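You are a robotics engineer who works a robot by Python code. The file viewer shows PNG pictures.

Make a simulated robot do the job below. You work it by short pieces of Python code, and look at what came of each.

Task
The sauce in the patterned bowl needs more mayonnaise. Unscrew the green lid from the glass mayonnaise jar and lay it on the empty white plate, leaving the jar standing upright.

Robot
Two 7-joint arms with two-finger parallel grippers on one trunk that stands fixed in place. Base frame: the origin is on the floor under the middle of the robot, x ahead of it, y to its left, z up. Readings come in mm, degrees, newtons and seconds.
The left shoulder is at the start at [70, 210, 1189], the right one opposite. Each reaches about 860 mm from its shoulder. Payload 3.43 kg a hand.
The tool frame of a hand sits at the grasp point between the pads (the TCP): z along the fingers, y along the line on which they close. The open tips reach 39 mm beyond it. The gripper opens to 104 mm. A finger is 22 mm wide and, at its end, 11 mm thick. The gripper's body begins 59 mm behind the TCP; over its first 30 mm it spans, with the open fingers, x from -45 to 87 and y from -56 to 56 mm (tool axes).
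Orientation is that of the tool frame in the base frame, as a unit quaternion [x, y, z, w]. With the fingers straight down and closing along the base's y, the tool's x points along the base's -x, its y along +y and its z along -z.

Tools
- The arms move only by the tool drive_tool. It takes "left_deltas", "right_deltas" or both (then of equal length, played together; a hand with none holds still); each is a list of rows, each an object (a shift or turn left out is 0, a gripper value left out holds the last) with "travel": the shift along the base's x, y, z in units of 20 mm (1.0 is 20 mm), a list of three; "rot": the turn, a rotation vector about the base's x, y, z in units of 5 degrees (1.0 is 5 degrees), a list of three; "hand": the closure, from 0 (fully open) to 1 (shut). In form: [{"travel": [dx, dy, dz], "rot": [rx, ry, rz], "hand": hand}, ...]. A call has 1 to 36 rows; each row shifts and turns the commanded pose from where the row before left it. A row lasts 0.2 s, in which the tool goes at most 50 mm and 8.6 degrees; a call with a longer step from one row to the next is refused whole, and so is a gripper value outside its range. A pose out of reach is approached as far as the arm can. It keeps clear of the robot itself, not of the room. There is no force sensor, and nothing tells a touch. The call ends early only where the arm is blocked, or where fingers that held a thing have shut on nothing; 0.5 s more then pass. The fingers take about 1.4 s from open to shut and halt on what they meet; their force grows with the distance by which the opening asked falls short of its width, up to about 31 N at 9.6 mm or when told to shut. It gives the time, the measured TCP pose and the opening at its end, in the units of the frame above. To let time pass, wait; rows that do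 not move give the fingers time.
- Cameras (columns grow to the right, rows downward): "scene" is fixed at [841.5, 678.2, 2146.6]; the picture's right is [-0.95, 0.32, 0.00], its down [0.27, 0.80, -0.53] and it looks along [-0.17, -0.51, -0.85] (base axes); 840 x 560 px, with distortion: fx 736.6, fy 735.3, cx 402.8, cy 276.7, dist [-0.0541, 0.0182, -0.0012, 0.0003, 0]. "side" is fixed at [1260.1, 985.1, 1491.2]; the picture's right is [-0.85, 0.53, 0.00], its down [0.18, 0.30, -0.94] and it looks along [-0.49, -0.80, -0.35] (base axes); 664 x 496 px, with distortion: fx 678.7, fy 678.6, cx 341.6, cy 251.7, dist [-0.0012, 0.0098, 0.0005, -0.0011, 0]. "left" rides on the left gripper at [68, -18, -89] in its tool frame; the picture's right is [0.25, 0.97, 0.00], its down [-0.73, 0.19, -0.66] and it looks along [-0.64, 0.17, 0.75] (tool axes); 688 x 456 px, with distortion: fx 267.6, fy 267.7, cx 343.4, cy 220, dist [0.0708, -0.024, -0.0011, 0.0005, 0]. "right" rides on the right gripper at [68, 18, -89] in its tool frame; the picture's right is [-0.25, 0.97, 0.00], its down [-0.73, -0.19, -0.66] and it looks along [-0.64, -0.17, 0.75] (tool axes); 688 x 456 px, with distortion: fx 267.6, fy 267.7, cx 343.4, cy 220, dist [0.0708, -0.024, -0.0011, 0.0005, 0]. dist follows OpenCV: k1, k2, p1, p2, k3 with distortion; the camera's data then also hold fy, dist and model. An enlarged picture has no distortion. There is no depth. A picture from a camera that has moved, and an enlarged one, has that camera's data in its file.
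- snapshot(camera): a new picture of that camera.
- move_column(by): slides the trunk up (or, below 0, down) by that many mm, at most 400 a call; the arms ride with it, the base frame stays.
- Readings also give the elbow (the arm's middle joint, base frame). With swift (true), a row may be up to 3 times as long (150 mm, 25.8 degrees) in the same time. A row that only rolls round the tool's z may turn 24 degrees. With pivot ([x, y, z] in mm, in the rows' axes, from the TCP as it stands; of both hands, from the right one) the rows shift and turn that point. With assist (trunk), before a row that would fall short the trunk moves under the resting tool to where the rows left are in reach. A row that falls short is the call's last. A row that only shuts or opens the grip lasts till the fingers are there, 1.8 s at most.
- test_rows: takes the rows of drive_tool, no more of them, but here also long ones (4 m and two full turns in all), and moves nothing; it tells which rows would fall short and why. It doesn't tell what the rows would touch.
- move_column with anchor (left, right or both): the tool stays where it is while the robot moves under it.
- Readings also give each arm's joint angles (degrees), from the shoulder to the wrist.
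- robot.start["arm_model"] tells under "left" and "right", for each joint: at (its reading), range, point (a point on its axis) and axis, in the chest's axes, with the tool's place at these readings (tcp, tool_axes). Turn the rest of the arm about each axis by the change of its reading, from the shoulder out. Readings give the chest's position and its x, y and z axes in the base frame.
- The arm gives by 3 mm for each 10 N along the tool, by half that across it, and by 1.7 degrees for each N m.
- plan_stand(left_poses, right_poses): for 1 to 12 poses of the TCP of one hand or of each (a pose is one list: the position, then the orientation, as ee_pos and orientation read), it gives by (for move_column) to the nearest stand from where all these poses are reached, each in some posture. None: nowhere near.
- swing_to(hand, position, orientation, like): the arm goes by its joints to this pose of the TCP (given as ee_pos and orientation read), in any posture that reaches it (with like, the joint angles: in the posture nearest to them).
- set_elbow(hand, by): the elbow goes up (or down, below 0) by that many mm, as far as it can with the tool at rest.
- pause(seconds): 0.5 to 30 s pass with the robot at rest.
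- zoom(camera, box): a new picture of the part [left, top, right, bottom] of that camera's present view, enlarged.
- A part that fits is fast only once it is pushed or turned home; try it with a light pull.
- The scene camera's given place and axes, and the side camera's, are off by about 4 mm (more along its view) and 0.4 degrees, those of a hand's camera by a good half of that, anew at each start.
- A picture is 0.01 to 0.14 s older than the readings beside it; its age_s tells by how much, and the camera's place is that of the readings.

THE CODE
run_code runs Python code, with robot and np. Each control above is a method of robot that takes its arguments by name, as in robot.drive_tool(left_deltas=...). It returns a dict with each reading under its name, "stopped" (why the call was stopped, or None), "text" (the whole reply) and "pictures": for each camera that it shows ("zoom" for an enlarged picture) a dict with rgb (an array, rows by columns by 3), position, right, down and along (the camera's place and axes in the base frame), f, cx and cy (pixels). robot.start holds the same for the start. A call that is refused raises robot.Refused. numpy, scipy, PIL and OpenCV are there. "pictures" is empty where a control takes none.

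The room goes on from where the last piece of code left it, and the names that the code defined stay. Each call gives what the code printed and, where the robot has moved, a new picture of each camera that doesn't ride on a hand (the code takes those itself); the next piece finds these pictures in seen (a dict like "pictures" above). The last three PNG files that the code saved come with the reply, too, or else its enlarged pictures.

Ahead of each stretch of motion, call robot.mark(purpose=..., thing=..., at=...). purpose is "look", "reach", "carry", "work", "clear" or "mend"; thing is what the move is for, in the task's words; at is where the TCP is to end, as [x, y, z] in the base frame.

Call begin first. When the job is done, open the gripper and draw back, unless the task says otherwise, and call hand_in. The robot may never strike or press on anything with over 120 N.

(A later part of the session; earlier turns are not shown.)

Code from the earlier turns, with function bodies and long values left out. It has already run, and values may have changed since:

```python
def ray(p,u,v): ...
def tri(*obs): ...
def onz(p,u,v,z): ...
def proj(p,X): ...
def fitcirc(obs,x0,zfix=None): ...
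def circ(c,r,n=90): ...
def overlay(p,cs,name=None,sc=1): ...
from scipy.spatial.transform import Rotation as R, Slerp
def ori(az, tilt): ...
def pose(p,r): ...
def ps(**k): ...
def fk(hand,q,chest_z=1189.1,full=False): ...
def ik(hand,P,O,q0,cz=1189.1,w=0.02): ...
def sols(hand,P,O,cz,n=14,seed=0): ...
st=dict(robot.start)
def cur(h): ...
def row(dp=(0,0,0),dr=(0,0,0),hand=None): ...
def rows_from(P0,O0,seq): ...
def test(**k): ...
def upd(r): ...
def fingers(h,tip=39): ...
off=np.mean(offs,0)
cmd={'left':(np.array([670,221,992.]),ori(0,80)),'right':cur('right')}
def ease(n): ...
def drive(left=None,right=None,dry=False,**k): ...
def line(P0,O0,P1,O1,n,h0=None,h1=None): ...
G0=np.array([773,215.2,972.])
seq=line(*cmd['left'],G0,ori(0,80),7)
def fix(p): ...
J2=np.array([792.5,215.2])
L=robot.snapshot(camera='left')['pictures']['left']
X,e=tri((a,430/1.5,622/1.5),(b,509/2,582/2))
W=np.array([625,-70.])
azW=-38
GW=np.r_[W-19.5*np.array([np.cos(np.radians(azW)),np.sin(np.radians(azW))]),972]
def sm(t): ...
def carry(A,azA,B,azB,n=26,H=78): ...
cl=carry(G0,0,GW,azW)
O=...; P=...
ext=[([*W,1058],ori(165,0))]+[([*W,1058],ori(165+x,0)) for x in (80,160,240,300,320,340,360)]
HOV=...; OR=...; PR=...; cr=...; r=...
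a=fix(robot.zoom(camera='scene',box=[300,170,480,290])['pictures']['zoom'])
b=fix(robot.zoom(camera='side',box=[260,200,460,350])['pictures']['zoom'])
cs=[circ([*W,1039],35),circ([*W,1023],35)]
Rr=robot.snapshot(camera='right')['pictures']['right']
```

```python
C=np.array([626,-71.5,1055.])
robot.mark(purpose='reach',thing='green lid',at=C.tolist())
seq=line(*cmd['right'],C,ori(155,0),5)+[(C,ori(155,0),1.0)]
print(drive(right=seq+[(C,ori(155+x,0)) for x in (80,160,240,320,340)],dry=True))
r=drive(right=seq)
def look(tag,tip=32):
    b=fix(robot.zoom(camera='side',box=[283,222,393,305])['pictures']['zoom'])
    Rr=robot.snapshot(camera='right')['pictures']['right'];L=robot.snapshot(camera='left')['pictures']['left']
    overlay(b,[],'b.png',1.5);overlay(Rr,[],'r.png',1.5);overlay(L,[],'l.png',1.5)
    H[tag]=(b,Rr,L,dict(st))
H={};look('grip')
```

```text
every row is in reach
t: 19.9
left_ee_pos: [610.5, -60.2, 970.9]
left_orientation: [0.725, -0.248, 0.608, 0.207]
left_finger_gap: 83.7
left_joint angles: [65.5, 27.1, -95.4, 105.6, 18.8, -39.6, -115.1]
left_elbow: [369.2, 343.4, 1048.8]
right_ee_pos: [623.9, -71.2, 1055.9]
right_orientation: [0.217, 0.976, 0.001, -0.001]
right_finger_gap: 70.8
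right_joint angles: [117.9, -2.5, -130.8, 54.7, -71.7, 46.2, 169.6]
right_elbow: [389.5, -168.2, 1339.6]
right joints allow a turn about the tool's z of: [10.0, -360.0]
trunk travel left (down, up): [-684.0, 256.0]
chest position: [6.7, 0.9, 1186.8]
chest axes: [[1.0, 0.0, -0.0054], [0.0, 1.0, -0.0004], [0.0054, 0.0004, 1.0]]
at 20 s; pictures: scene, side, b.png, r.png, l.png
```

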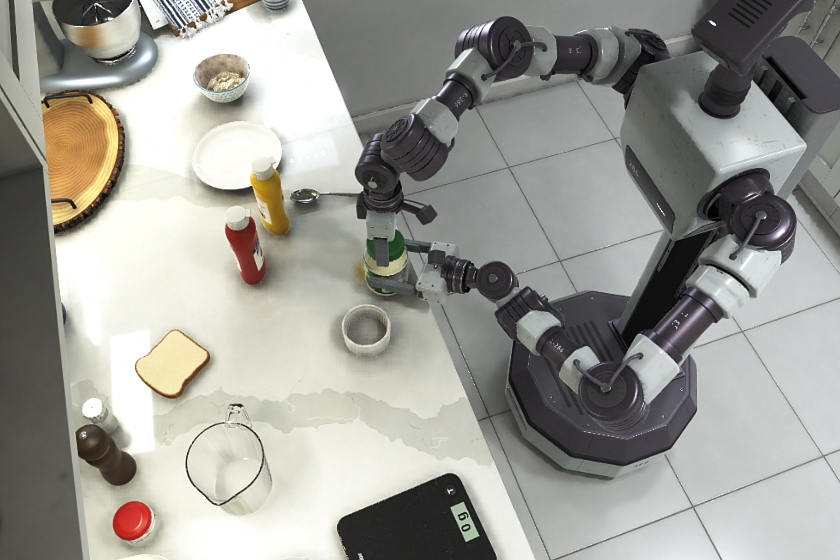

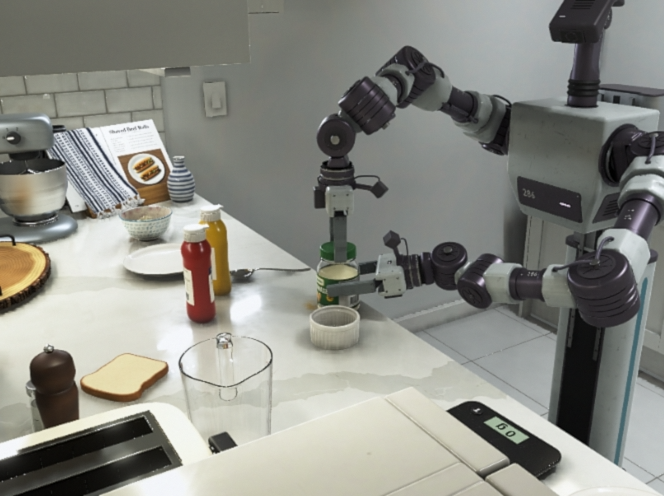

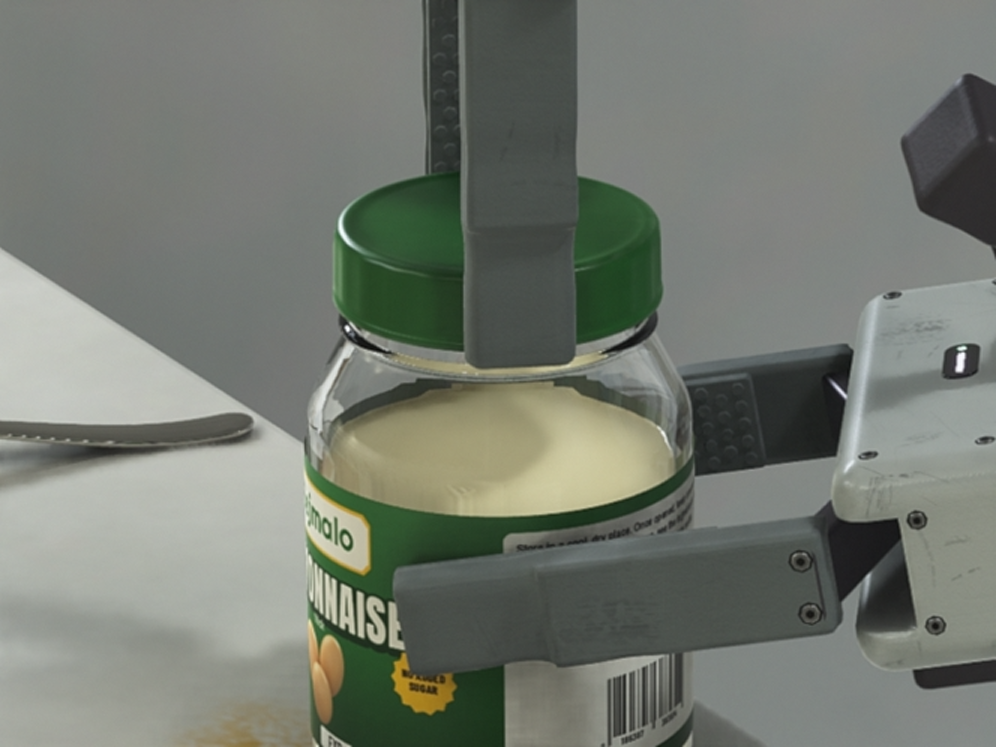

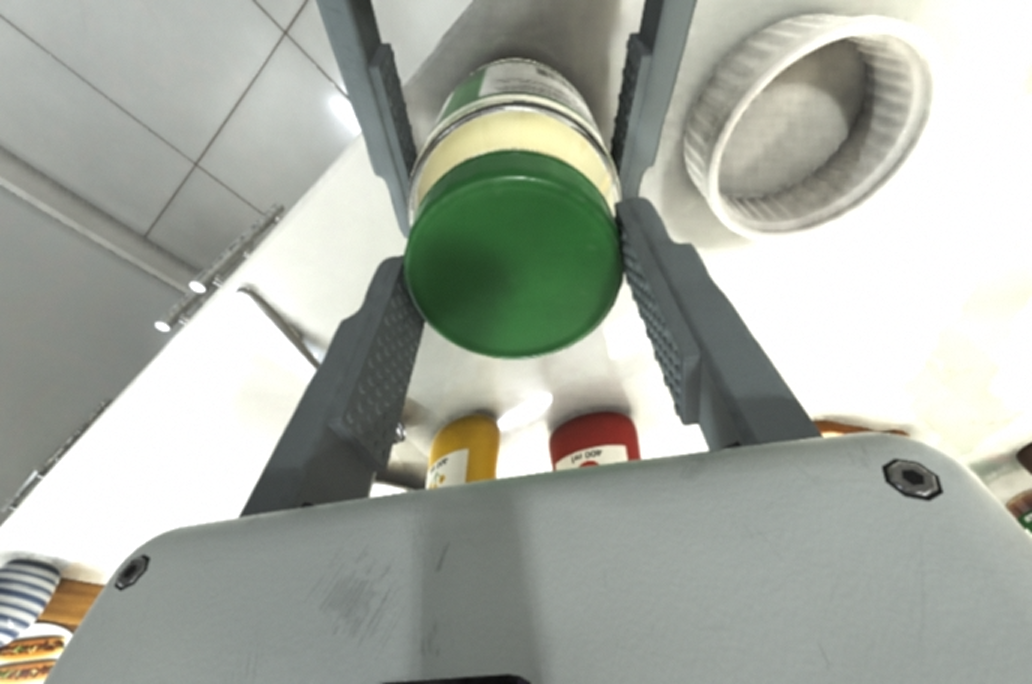

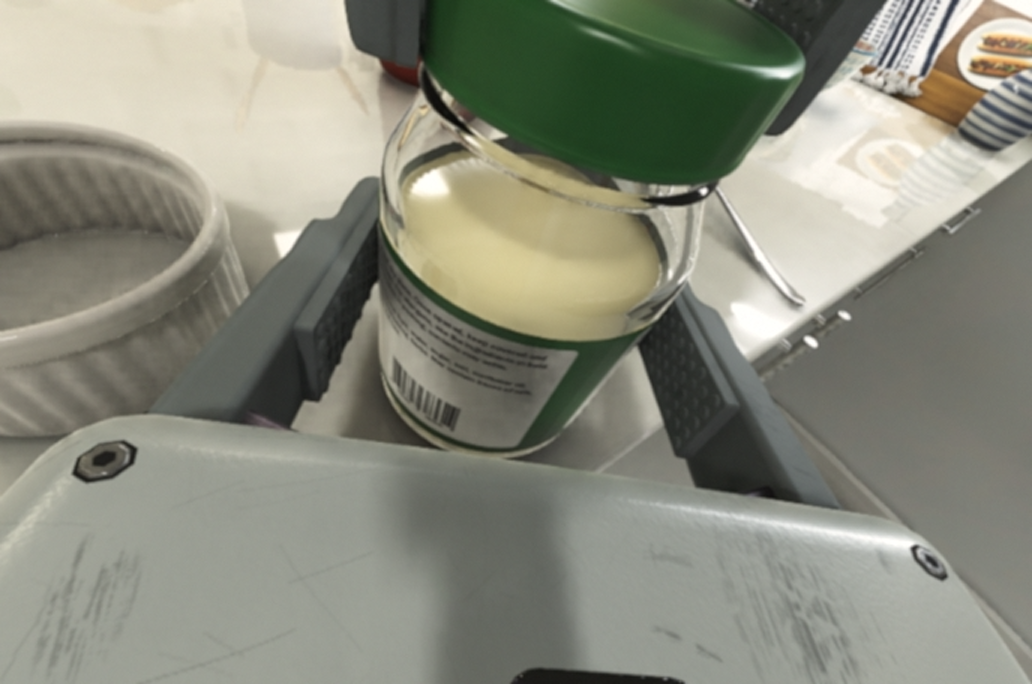

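```python
robot.mark(purpose='work',thing='green lid',at=(C+[0,0,3]).tolist())
angs=[4,10,18,28,40,54,70,85,95]
seq=[(C+[0,0,3.0*x/340],ori(155+x,0)) for x in angs]
r=drive(right=seq);look('t95')
```

```text
t: 22.1
left_ee_pos: [610.3, -60.0, 970.9]
left_orientation: [0.726, -0.247, 0.608, 0.206]
left_finger_gap: 83.7
left_joint angles: [65.5, 27.1, -95.4, 105.6, 19.0, -39.9, -115.3]
left_elbow: [370.2, 345.5, 1045.8]
right_ee_pos: [625.5, -71.8, 1057.8]
right_orientation: [-0.573, 0.82, 0.0, 0.003]
right_finger_gap: 70.8
right_joint angles: [120.2, -2.2, -135.0, 58.9, -64.5, 48.4, 80.4]
right_elbow: [386.2, -173.8, 1352.2]
right joints allow a turn about the tool's z of: [100.0, -260.0]
trunk travel left (down, up): [-684.0, 256.0]
chest position: [6.5, 0.9, 1186.9]
chest axes: [[1.0, 0.0, -0.0053], [0.0, 1.0, -0.0004], [0.0053, 0.0004, 1.0]]
at 22 s; pictures: scene, side, b.png, r.png, l.png
```

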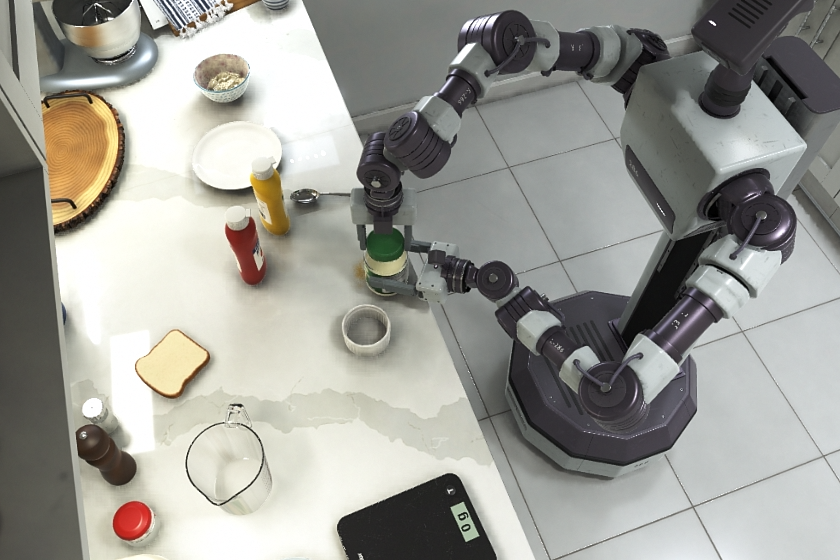

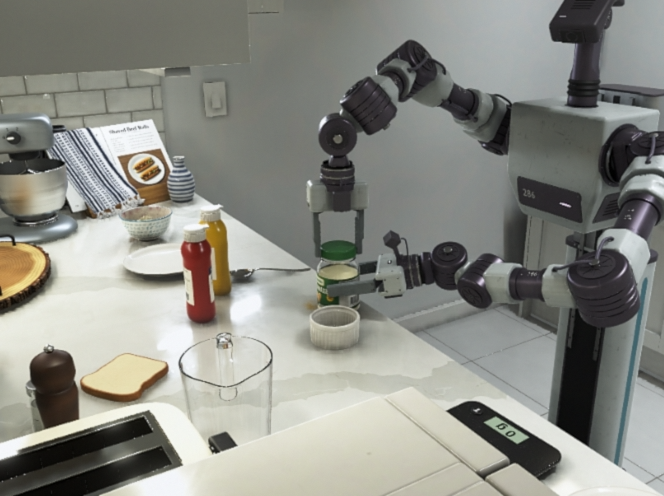

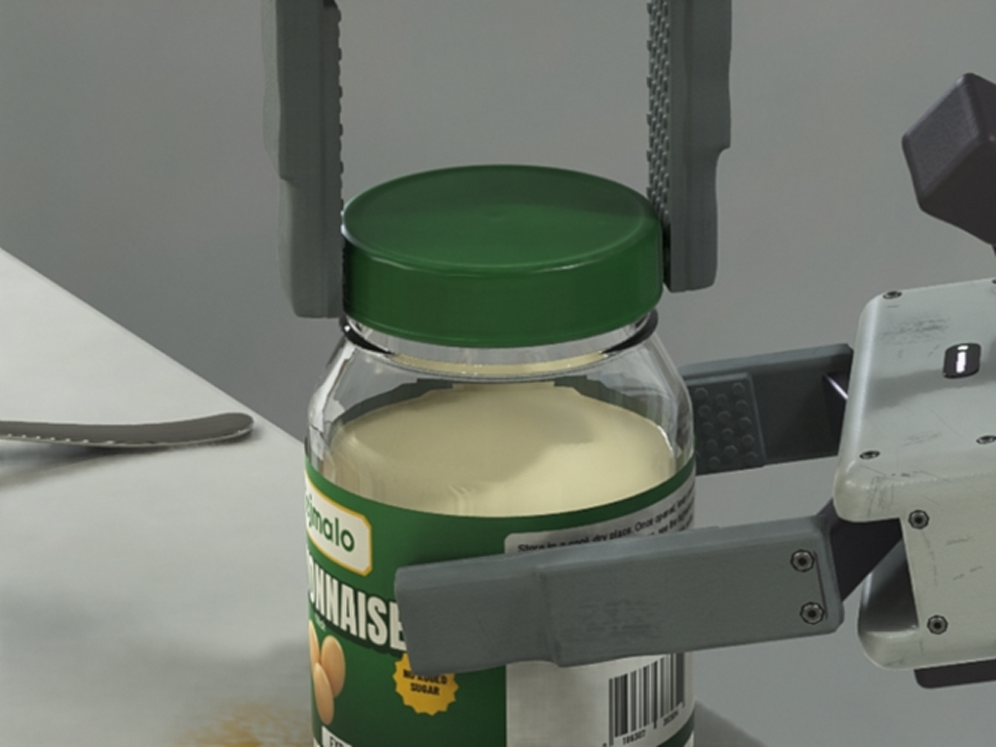

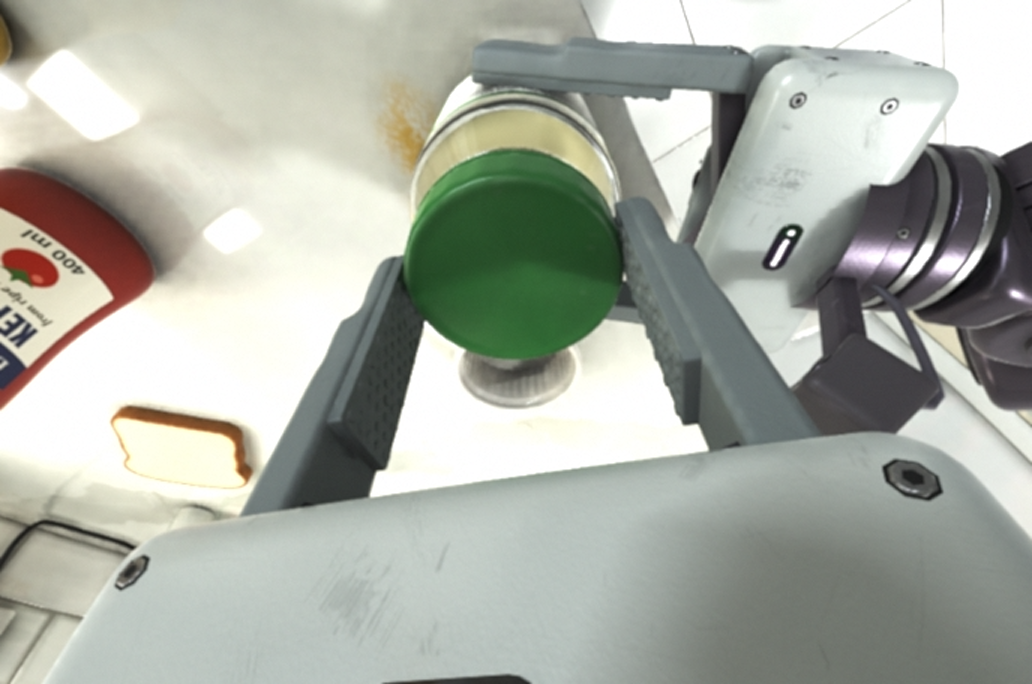

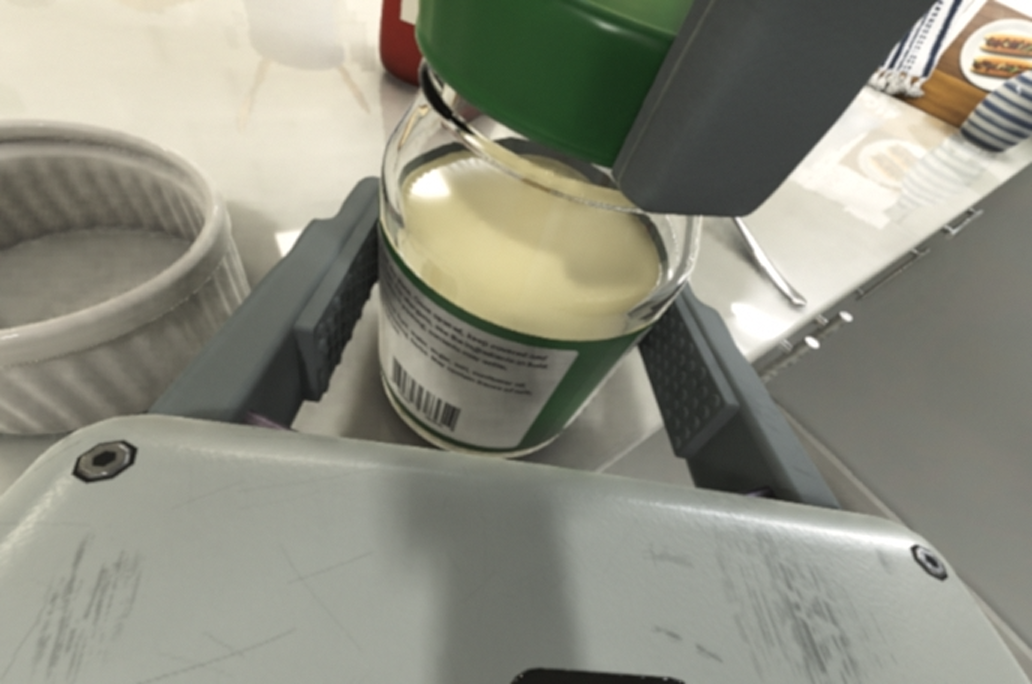

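```python
def lidrows(b):
    im=b['rgb'].astype(float);g=im[...,1]-0.5*(im[...,0]+im[...,2])
    out=[]
    for c0 in (250,270,400,415):
        col=g[:,c0-3:c0+4].mean(1);idx=np.where(col[60:262]>16)[0]+60
        lab=np.where(col[300:]>16)[0]+300
        out.append((int(idx.min()),int(idx.max()),int(lab.min())) if len(idx) and len(lab) else None)
    return out
angs=[105,122,142,162,182,202,222,242,262,282,302,320,333,340]
seq=[(C+[0,0,0.84+5.5*(x-95)/360+3.5*sm((x-290)/50)],ori(155+x,0)) for x in angs]
r=drive(right=seq);look('t340')
for k in H: print(k,lidrows(H[k][0]),H[k][3]['right_ee_pos'],H[k][3]['left_ee_pos'])
b=H['grip'][0];print(proj(b,[625,-70,1030])-proj(b,[625,-70,1031]))
```

```text
Traceback (most recent call last):
  File "code17", line 11, in <module>
    r=drive(right=seq);look('t340')
  File "code12", line 9, in drive
    r=upd(robot.drive_tool(**a,**k))
          ~~~~~~~~~~~~~~~~^^^^^^^^^
Refused: row 12 steps farther than a row can; nothing moved
at 22 s; pictures: scene, side
```

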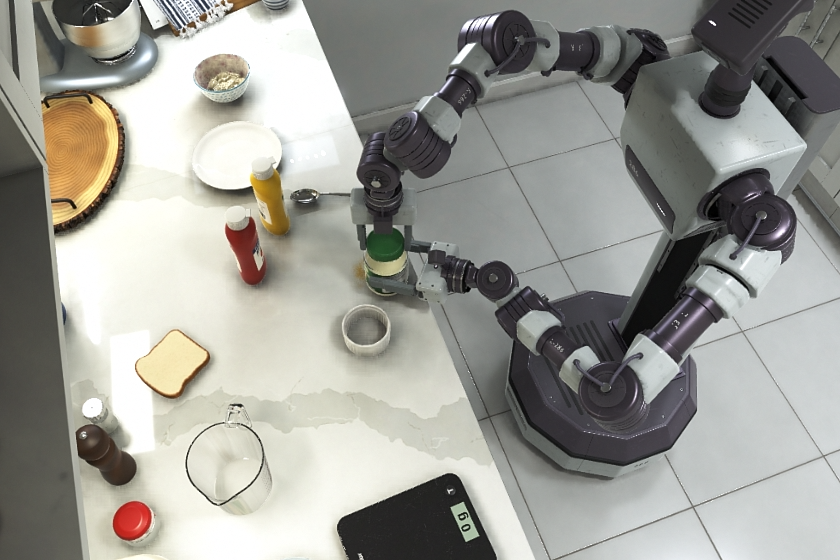

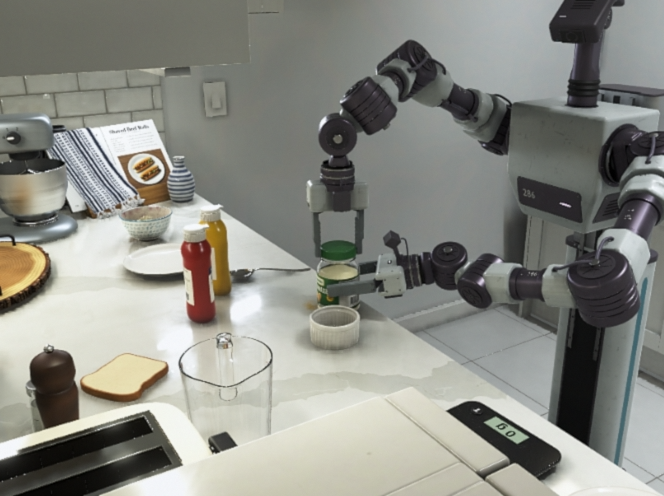

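```python
seq=[(C+[0,0,0.84+5.5*(x-95)/360],ori(155+x,0)) for x in angs]
r=drive(right=seq);look('t340')
for k in H: print(k,lidrows(H[k][0]),H[k][3]['right_ee_pos'],H[k][3]['left_ee_pos'])
b=H['grip'][0];print(proj(b,[625,-70,1030])-proj(b,[625,-70,1031]))
```

```text
t: 25.2
left_ee_pos: [610.5, -60.2, 970.9]
left_orientation: [0.724, -0.25, 0.608, 0.208]
left_finger_gap: 83.7
left_joint angles: [65.4, 27.1, -95.4, 105.5, 19.1, -39.5, -115.4]
left_elbow: [370.2, 345.5, 1045.8]
right_ee_pos: [624.3, -70.7, 1059.9]
right_orientation: [0.381, 0.925, 0.0, -0.001]
right_finger_gap: 70.8
right_joint angles: [123.9, -3.8, -144.2, 63.4, -50.6, 53.8, -155.3]
right_elbow: [377.1, -166.4, 1365.4]
right joints allow a turn about the tool's z of: [350.0, -20.0]
trunk travel left (down, up): [-684.0, 256.0]
chest position: [6.5, 1.0, 1187.3]
chest axes: [[1.0, 0.0, -0.0053], [0.0, 1.0, -0.0005], [0.0053, 0.0005, 1.0]]
grip [(126, 222, 332), (120, 228, 303), (121, 225, 300), (126, 220, 300)] [623.9, -71.2, 1055.9] [610.5, -60.2, 970.9]
t95 [(124, 219, 333), (117, 225, 309), (119, 222, 300), (125, 217, 300)] [625.5, -71.8, 1057.8] [610.3, -60.0, 970.9]
t340 [(114, 211, 332), None, (110, 213, 300), (116, 208, 300)] [624.3, -70.7, 1059.9] [610.5, -60.2, 970.9]
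[[0.0070551  2.90976719]]
at 25 s; pictures: scene, side, b.png, r.png, l.png
```

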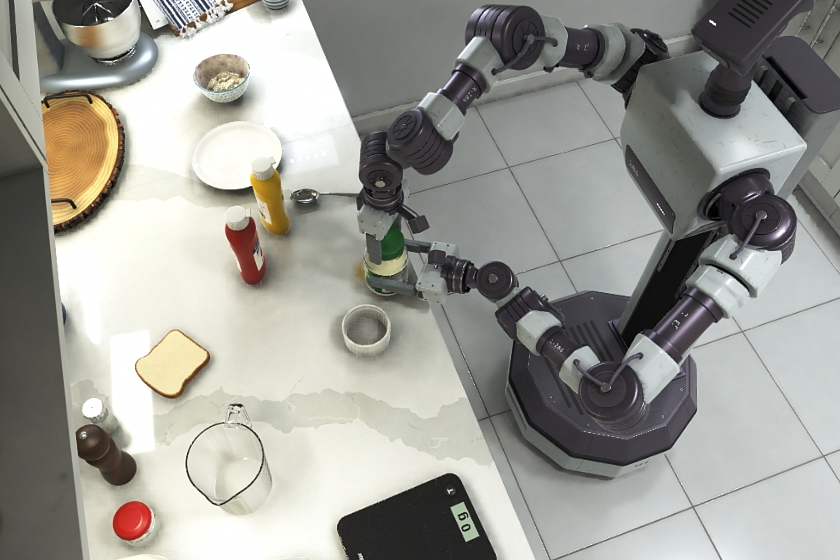

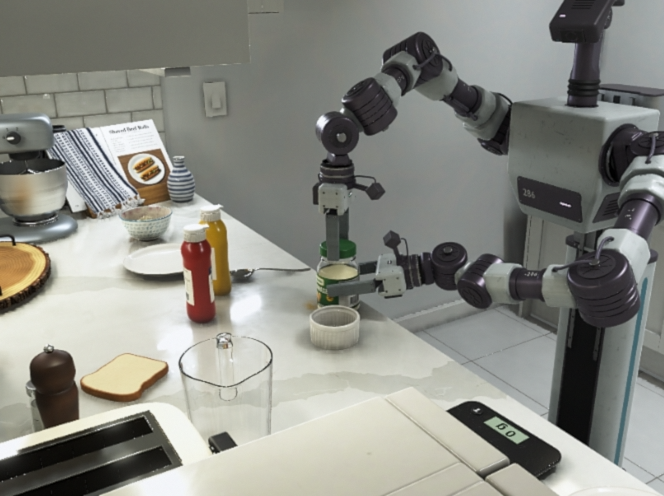

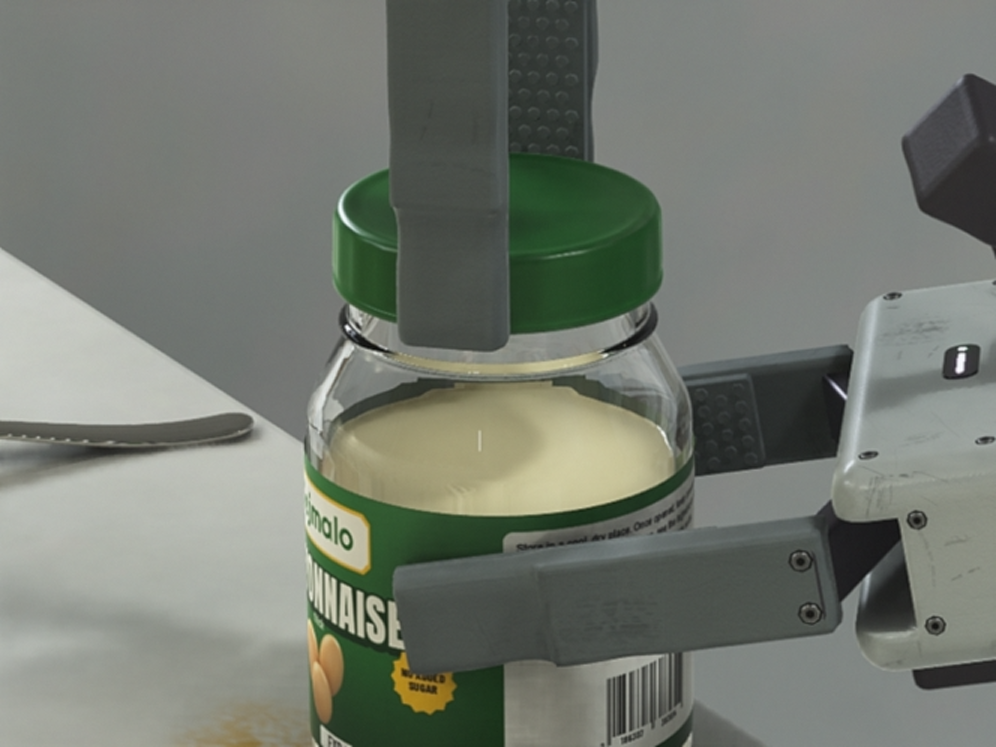

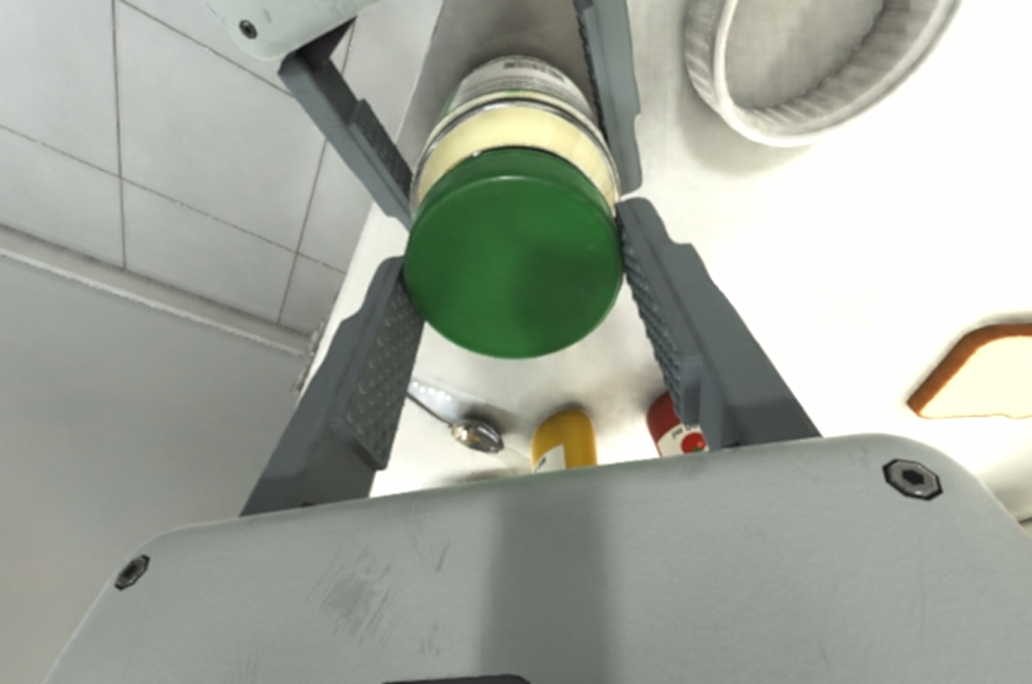

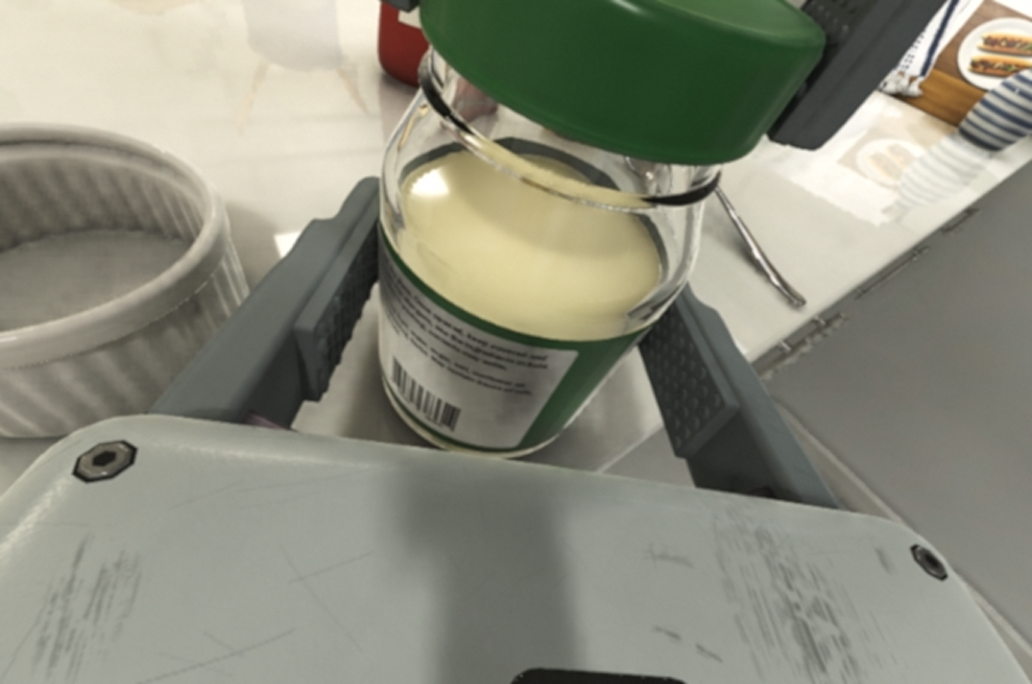

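```python
P,O=cmd['right']
robot.mark(purpose='work',thing='green lid',at=(P+[0,0,4]).round(1).tolist())
r=drive(right=[(P+[0,0,2],O),(P+[0,0,4],O)]);look('pull')
for k in H: print(k,lidrows(H[k][0]),H[k][3]['right_ee_pos'],H[k][3]['left_ee_pos'])
```

```text
t: 25.8
left_ee_pos: [610.5, -60.1, 970.9]
left_orientation: [0.724, -0.25, 0.609, 0.207]
left_finger_gap: 83.7
left_joint angles: [65.4, 27.1, -95.5, 105.5, 19.2, -39.5, -115.6]
left_elbow: [370.2, 345.5, 1045.8]
right_ee_pos: [623.7, -73.1, 1063.4]
right_orientation: [0.381, 0.924, -0.001, -0.001]
right_finger_gap: 70.8
right_joint angles: [124.3, -4.0, -144.5, 63.2, -50.7, 54.4, -155.4]
right_elbow: [376.6, -163.4, 1367.3]
right joints allow a turn about the tool's z of: [350.0, -20.0]
trunk travel left (down, up): [-684.0, 256.0]
chest position: [6.6, 0.9, 1187.3]
chest axes: [[1.0, 0.0, -0.0054], [0.0, 1.0, -0.0004], [0.0054, 0.0004, 1.0]]
grip [(126, 222, 332), (120, 228, 303), (121, 225, 300), (126, 220, 300)] [623.9, -71.2, 1055.9] [610.5, -60.2, 970.9]
t95 [(124, 219, 333), (117, 225, 309), (119, 222, 300), (125, 217, 300)] [625.5, -71.8, 1057.8] [610.3, -60.0, 970.9]
t340 [(114, 211, 332), None, (110, 213, 300), (116, 208, 300)] [624.3, -70.7, 1059.9] [610.5, -60.2, 970.9]
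pull [(102, 199, 332), None, (99, 202, 300), (104, 197, 300)] [623.7, -73.1, 1063.4] [610.5, -60.1, 970.9]
at 26 s; pictures: scene, side, b.png, r.png, l.png
```

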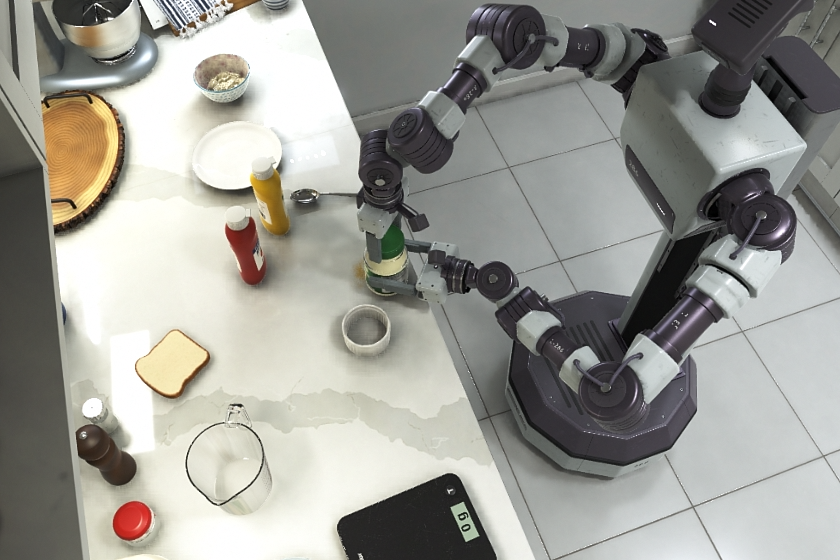

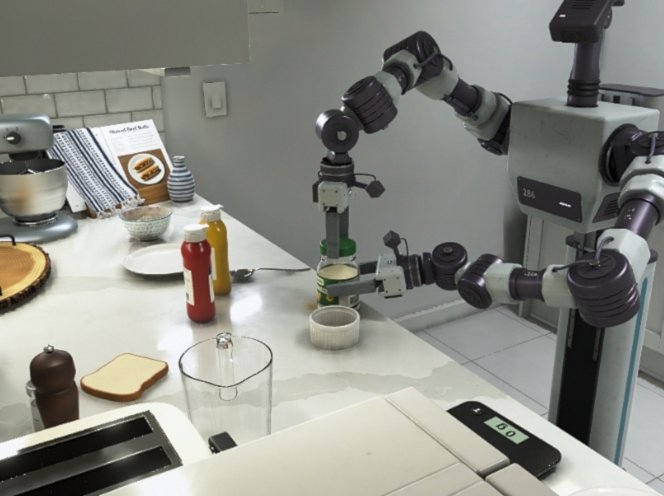

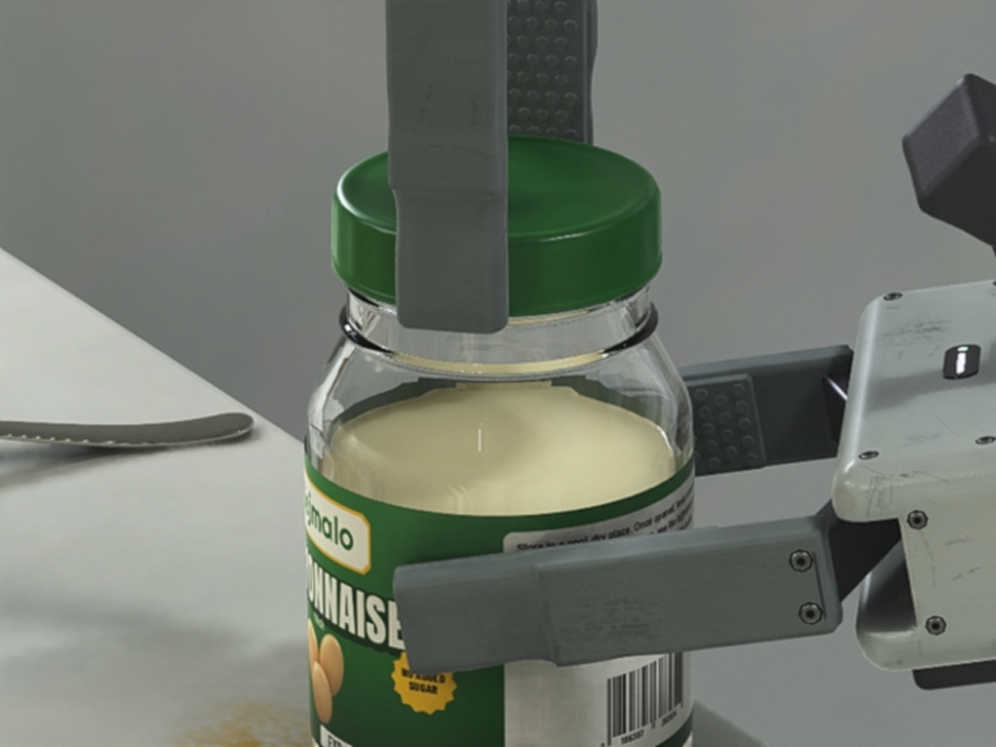

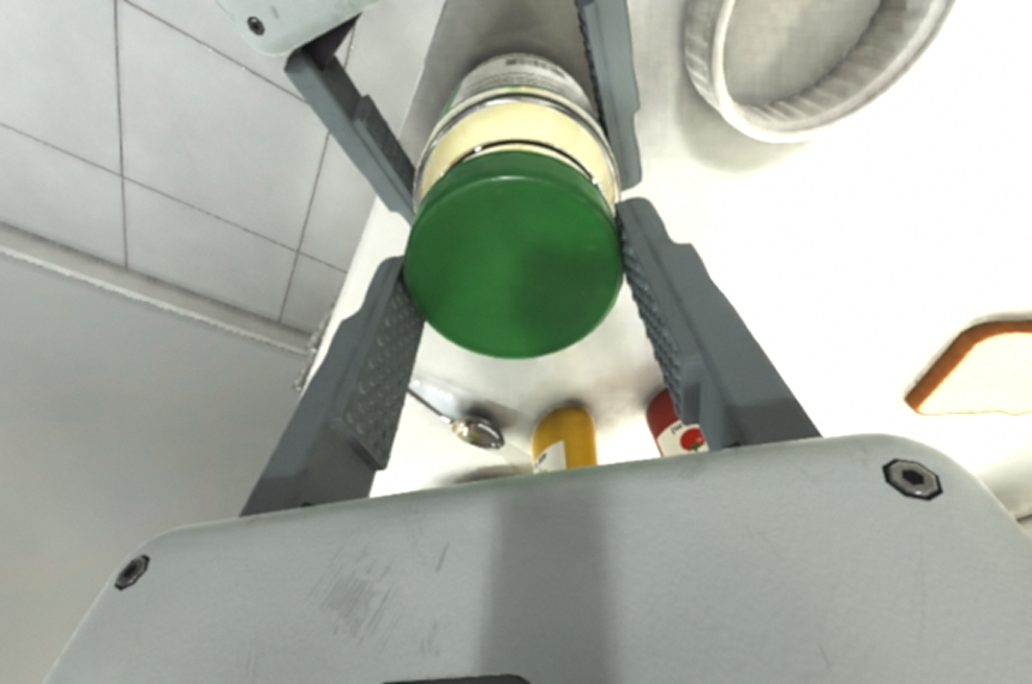

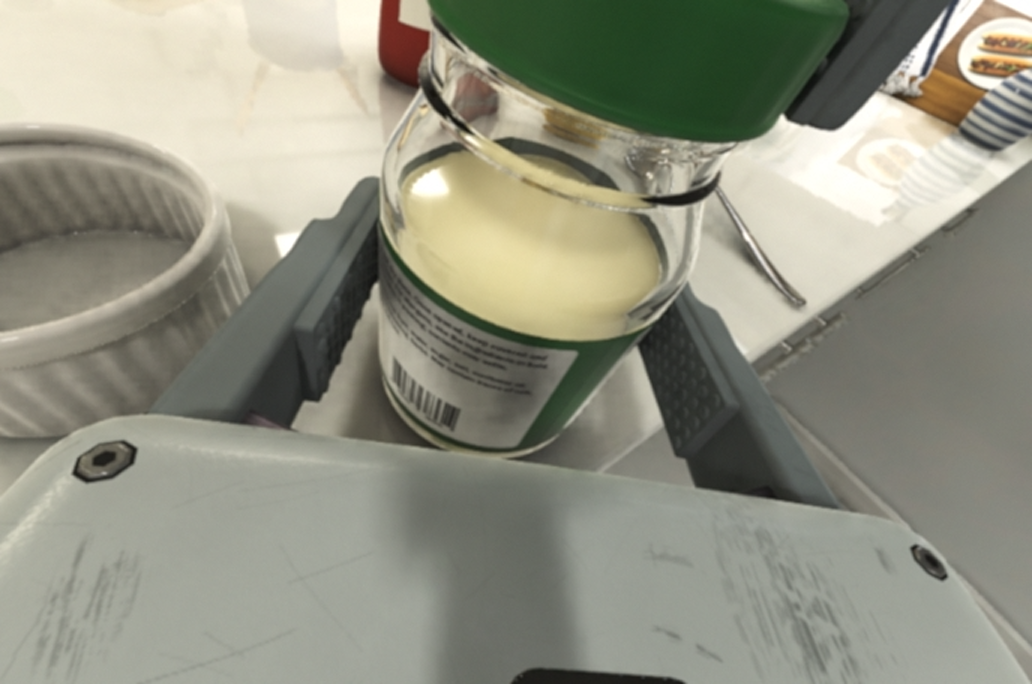

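```python
p1=fix(robot.zoom(camera='scene',box=[170,110,310,204])['pictures']['zoom'])
p2=fix(robot.zoom(camera='side',box=[110,218,222,302])['pictures']['zoom'])
cs=[circ([837,-472,927],100)]
overlay(p1,cs,'p1.png',1.5);overlay(p2,cs,'p2.png',2)
def tcp(Q,az,t,d=22):
    O=ori(az,t);return (np.array(Q,float)-O.apply([0,0,d]),O)
Q0=np.array([625.5,-71,1043.])
for th in (50,55,60,65):
    seq=[tcp(Q0,135,0),tcp(Q0,60,0),tcp(Q0,35,th/2),tcp(Q0,20,th),tcp(Q0+[0,0,45],20,th),tcp([635,-250,1080],0,th),tcp([690,-410,1030],-16,th),tcp([828,-469,980],-19,th),tcp([828,-469,932],-19,th)]
    print(th,drive(right=seq,dry=True))
```

```text
50 every row is in reach
55 every row is in reach
60 every row is in reach
65 every row is in reach
at 26 s; pictures: scene, side, p1.png, p2.png
```

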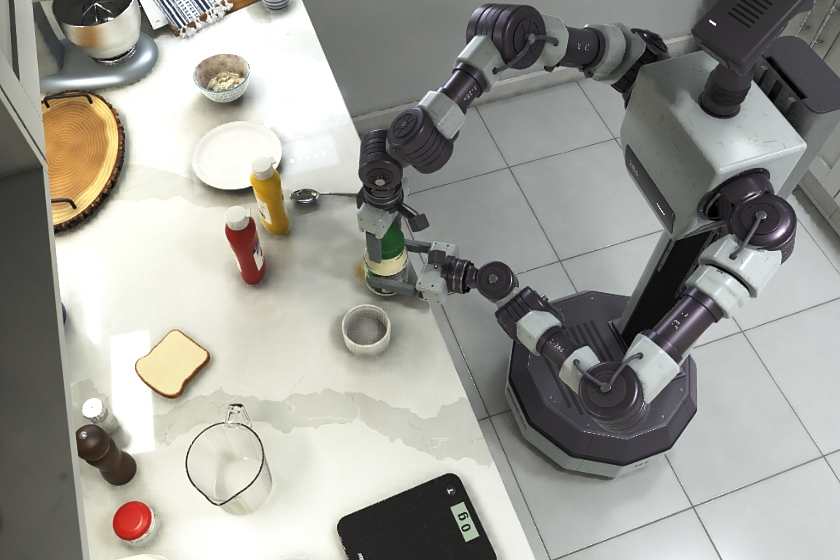

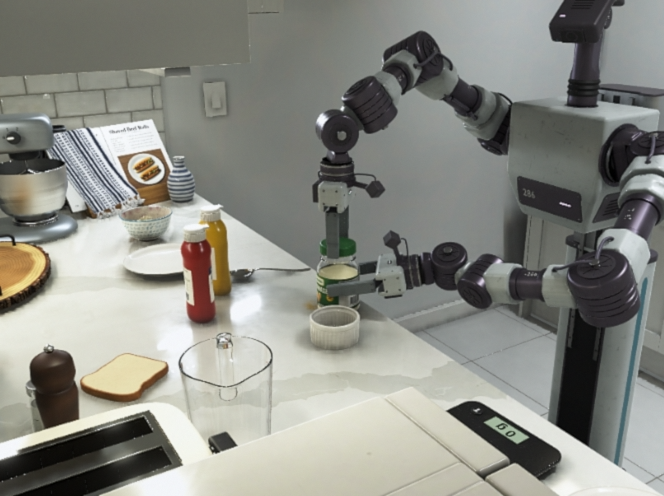

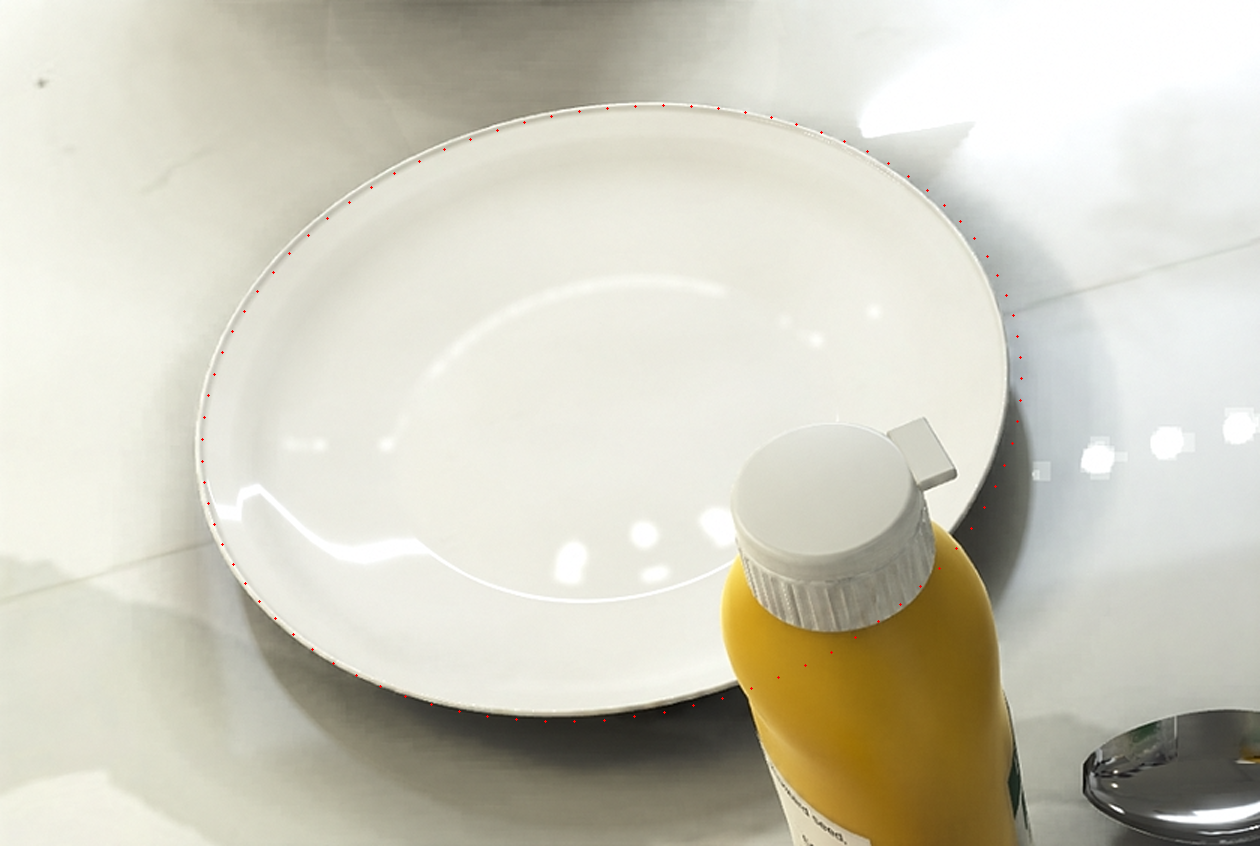

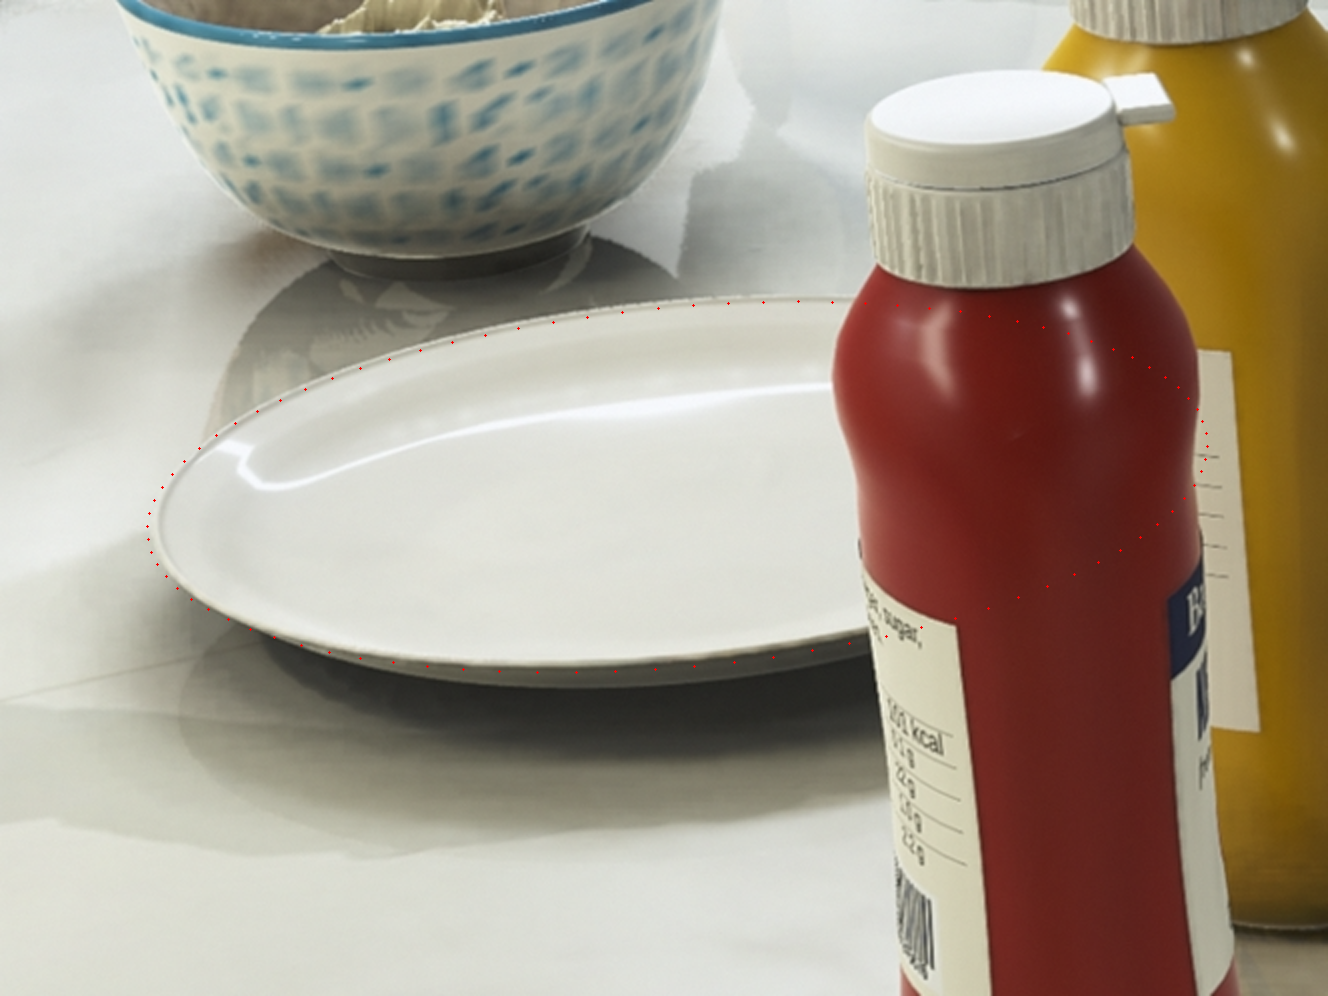

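```python
s15=lambda L:[(u/1.5,v/1.5) for u,v in L];s2=lambda L:[(u/2,v/2) for u,v in L]
pl=fitcirc([(p1,s15([(196,440),(650,102),(1008,370),(550,716),(300,240),(900,172),(300,642),(980,495)])),(p2,s2([(152,522),(560,666),(760,294),(300,390),(300,637),(850,636),(500,324)]))],[837,-472,927,100]);print(pl)
well=[(p1,s15([(433,372),(520,303),(640,277),(726,292),(430,550),(500,591),(580,602),(660,593),(725,568),(838,418)]))]
for z in (912,915,918,921): print(z,fitcirc(well,[837,-472,z,53],zfix=z)[0])
P,O=cmd['right']
Pd=P+[0,0.5,-5]
TH=55
Pg,Og=tcp(Q0,20,TH)
rel=[(P+[0,0.3,-3],O),(Pd,O),(Pd,O,0.10)]
roll=[(Pd,ori(x,0)) for x in (125,107,87,69,56)]
tl=[]
for s in [0.05,0.14,0.26,0.39,0.52,0.65,0.78,0.89,0.97,1]:
    k=len(tl)+1;az=56+(20-56)*(1-(1-k/10)**2)
    Q=(Pd-[0,0,22])+(Q0-(Pd-[0,0,22]))*min(1,s*1.5)
    tl.append(tcp(Q,az,TH*s))
rr=rows_from(Pd,ori(56,0),tl);print([round(np.linalg.norm(x['rot'])*5,1) for x in rr])
t=drive(right=rel+roll+tl+[tcp(Q0+[0,0,45],20,TH),tcp([635,-250,1080],0,TH),tcp([690,-410,1030],-16,TH),tcp([838,-473,980],-19,TH),tcp([838,-473,930],-19,TH)],dry=True);print(t)
if t.startswith('every'):
    robot.mark(purpose='carry',thing='green lid',at=Pd.round(1).tolist())
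    r=drive(right=rel)
    robot.mark(purpose='reach',thing='green lid',at=Pg.round(1).tolist())
    r=drive(right=roll+tl);look('lean')
    print(lidrows(H['lean'][0]))
```

```text
(array([ 837.8, -471.6,  928.4,   99.3]), array([ 0.9,  0.9, -1.7, -0.2, -0.3,  0.2,  0.8, -0.7, -1.3,  0.7,  1.7,
       -2.4, -0.2,  0.8,  0.7]))
912 [ 838.7 -474.5  911.9   53.5]
915 [ 838.7 -471.7  915.    53.3]
918 [ 838.7 -469.   907.8   53.2]
921 [ 838.7 -466.2  921.    53.1]
[np.float64(7.4), np.float64(7.9), np.float64(8.5), np.float64(8.5), np.float64(8.2), np.float64(7.8), np.float64(7.6), np.float64(6.3), np.float64(4.5), np.float64(1.7)]
every row is in reach
t: 27.3
left_ee_pos: [609.0, -57.6, 972.3]
left_orientation: [0.725, -0.246, 0.609, 0.209]
left_finger_gap: 83.7
left_joint angles: [65.3, 27.1, -95.4, 105.5, 19.1, -39.5, -115.2]
left_elbow: [368.6, 347.6, 1046.9]
right_ee_pos: [624.0, -71.7, 1058.4]
right_orientation: [0.381, 0.924, -0.002, 0.0]
right_finger_gap: 93.4
right_joint angles: [123.9, -3.9, -144.3, 63.4, -50.5, 53.8, -154.9]
right_elbow: [376.8, -166.0, 1366.5]
right joints allow a turn about the tool's z of: [350.0, -20.0]
trunk travel left (down, up): [-684.0, 256.0]
chest position: [6.5, 0.9, 1187.3]
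chest axes: [[1.0, 0.0, -0.0053], [0.0, 1.0, -0.0004], [0.0053, 0.0004, 1.0]]
t: 31.2
left_ee_pos: [609.8, -59.2, 970.8]
left_orientation: [0.726, -0.247, 0.607, 0.208]
left_finger_gap: 83.7
left_joint angles: [65.3, 27.1, -95.4, 105.4, 19.1, -39.4, -115.1]
left_elbow: [368.6, 347.6, 1046.9]
right_ee_pos: [606.2, -77.6, 1056.6]
right_orientation: [0.875, 0.153, 0.452, -0.078]
right_finger_gap: 93.4
right_joint angles: [107.4, 33.0, -104.1, 117.7, -52.5, -38.0, -33.1]
right_elbow: [374.4, -377.7, 1277.3]
right joints allow a turn about the tool's z of: [210.0, -140.0]
trunk travel left (down, up): [-684.0, 256.0]
chest position: [6.6, -0.4, 1188.8]
chest axes: [[1.0, 0.0, -0.0049], [0.0, 1.0, 0.0003], [0.0049, -0.0003, 1.0]]
[(117, 214, 333), (111, 220, 300), (112, 215, 301), (117, 208, 300)]
at 31 s; pictures: scene, side, b.png, r.png, l.png
```

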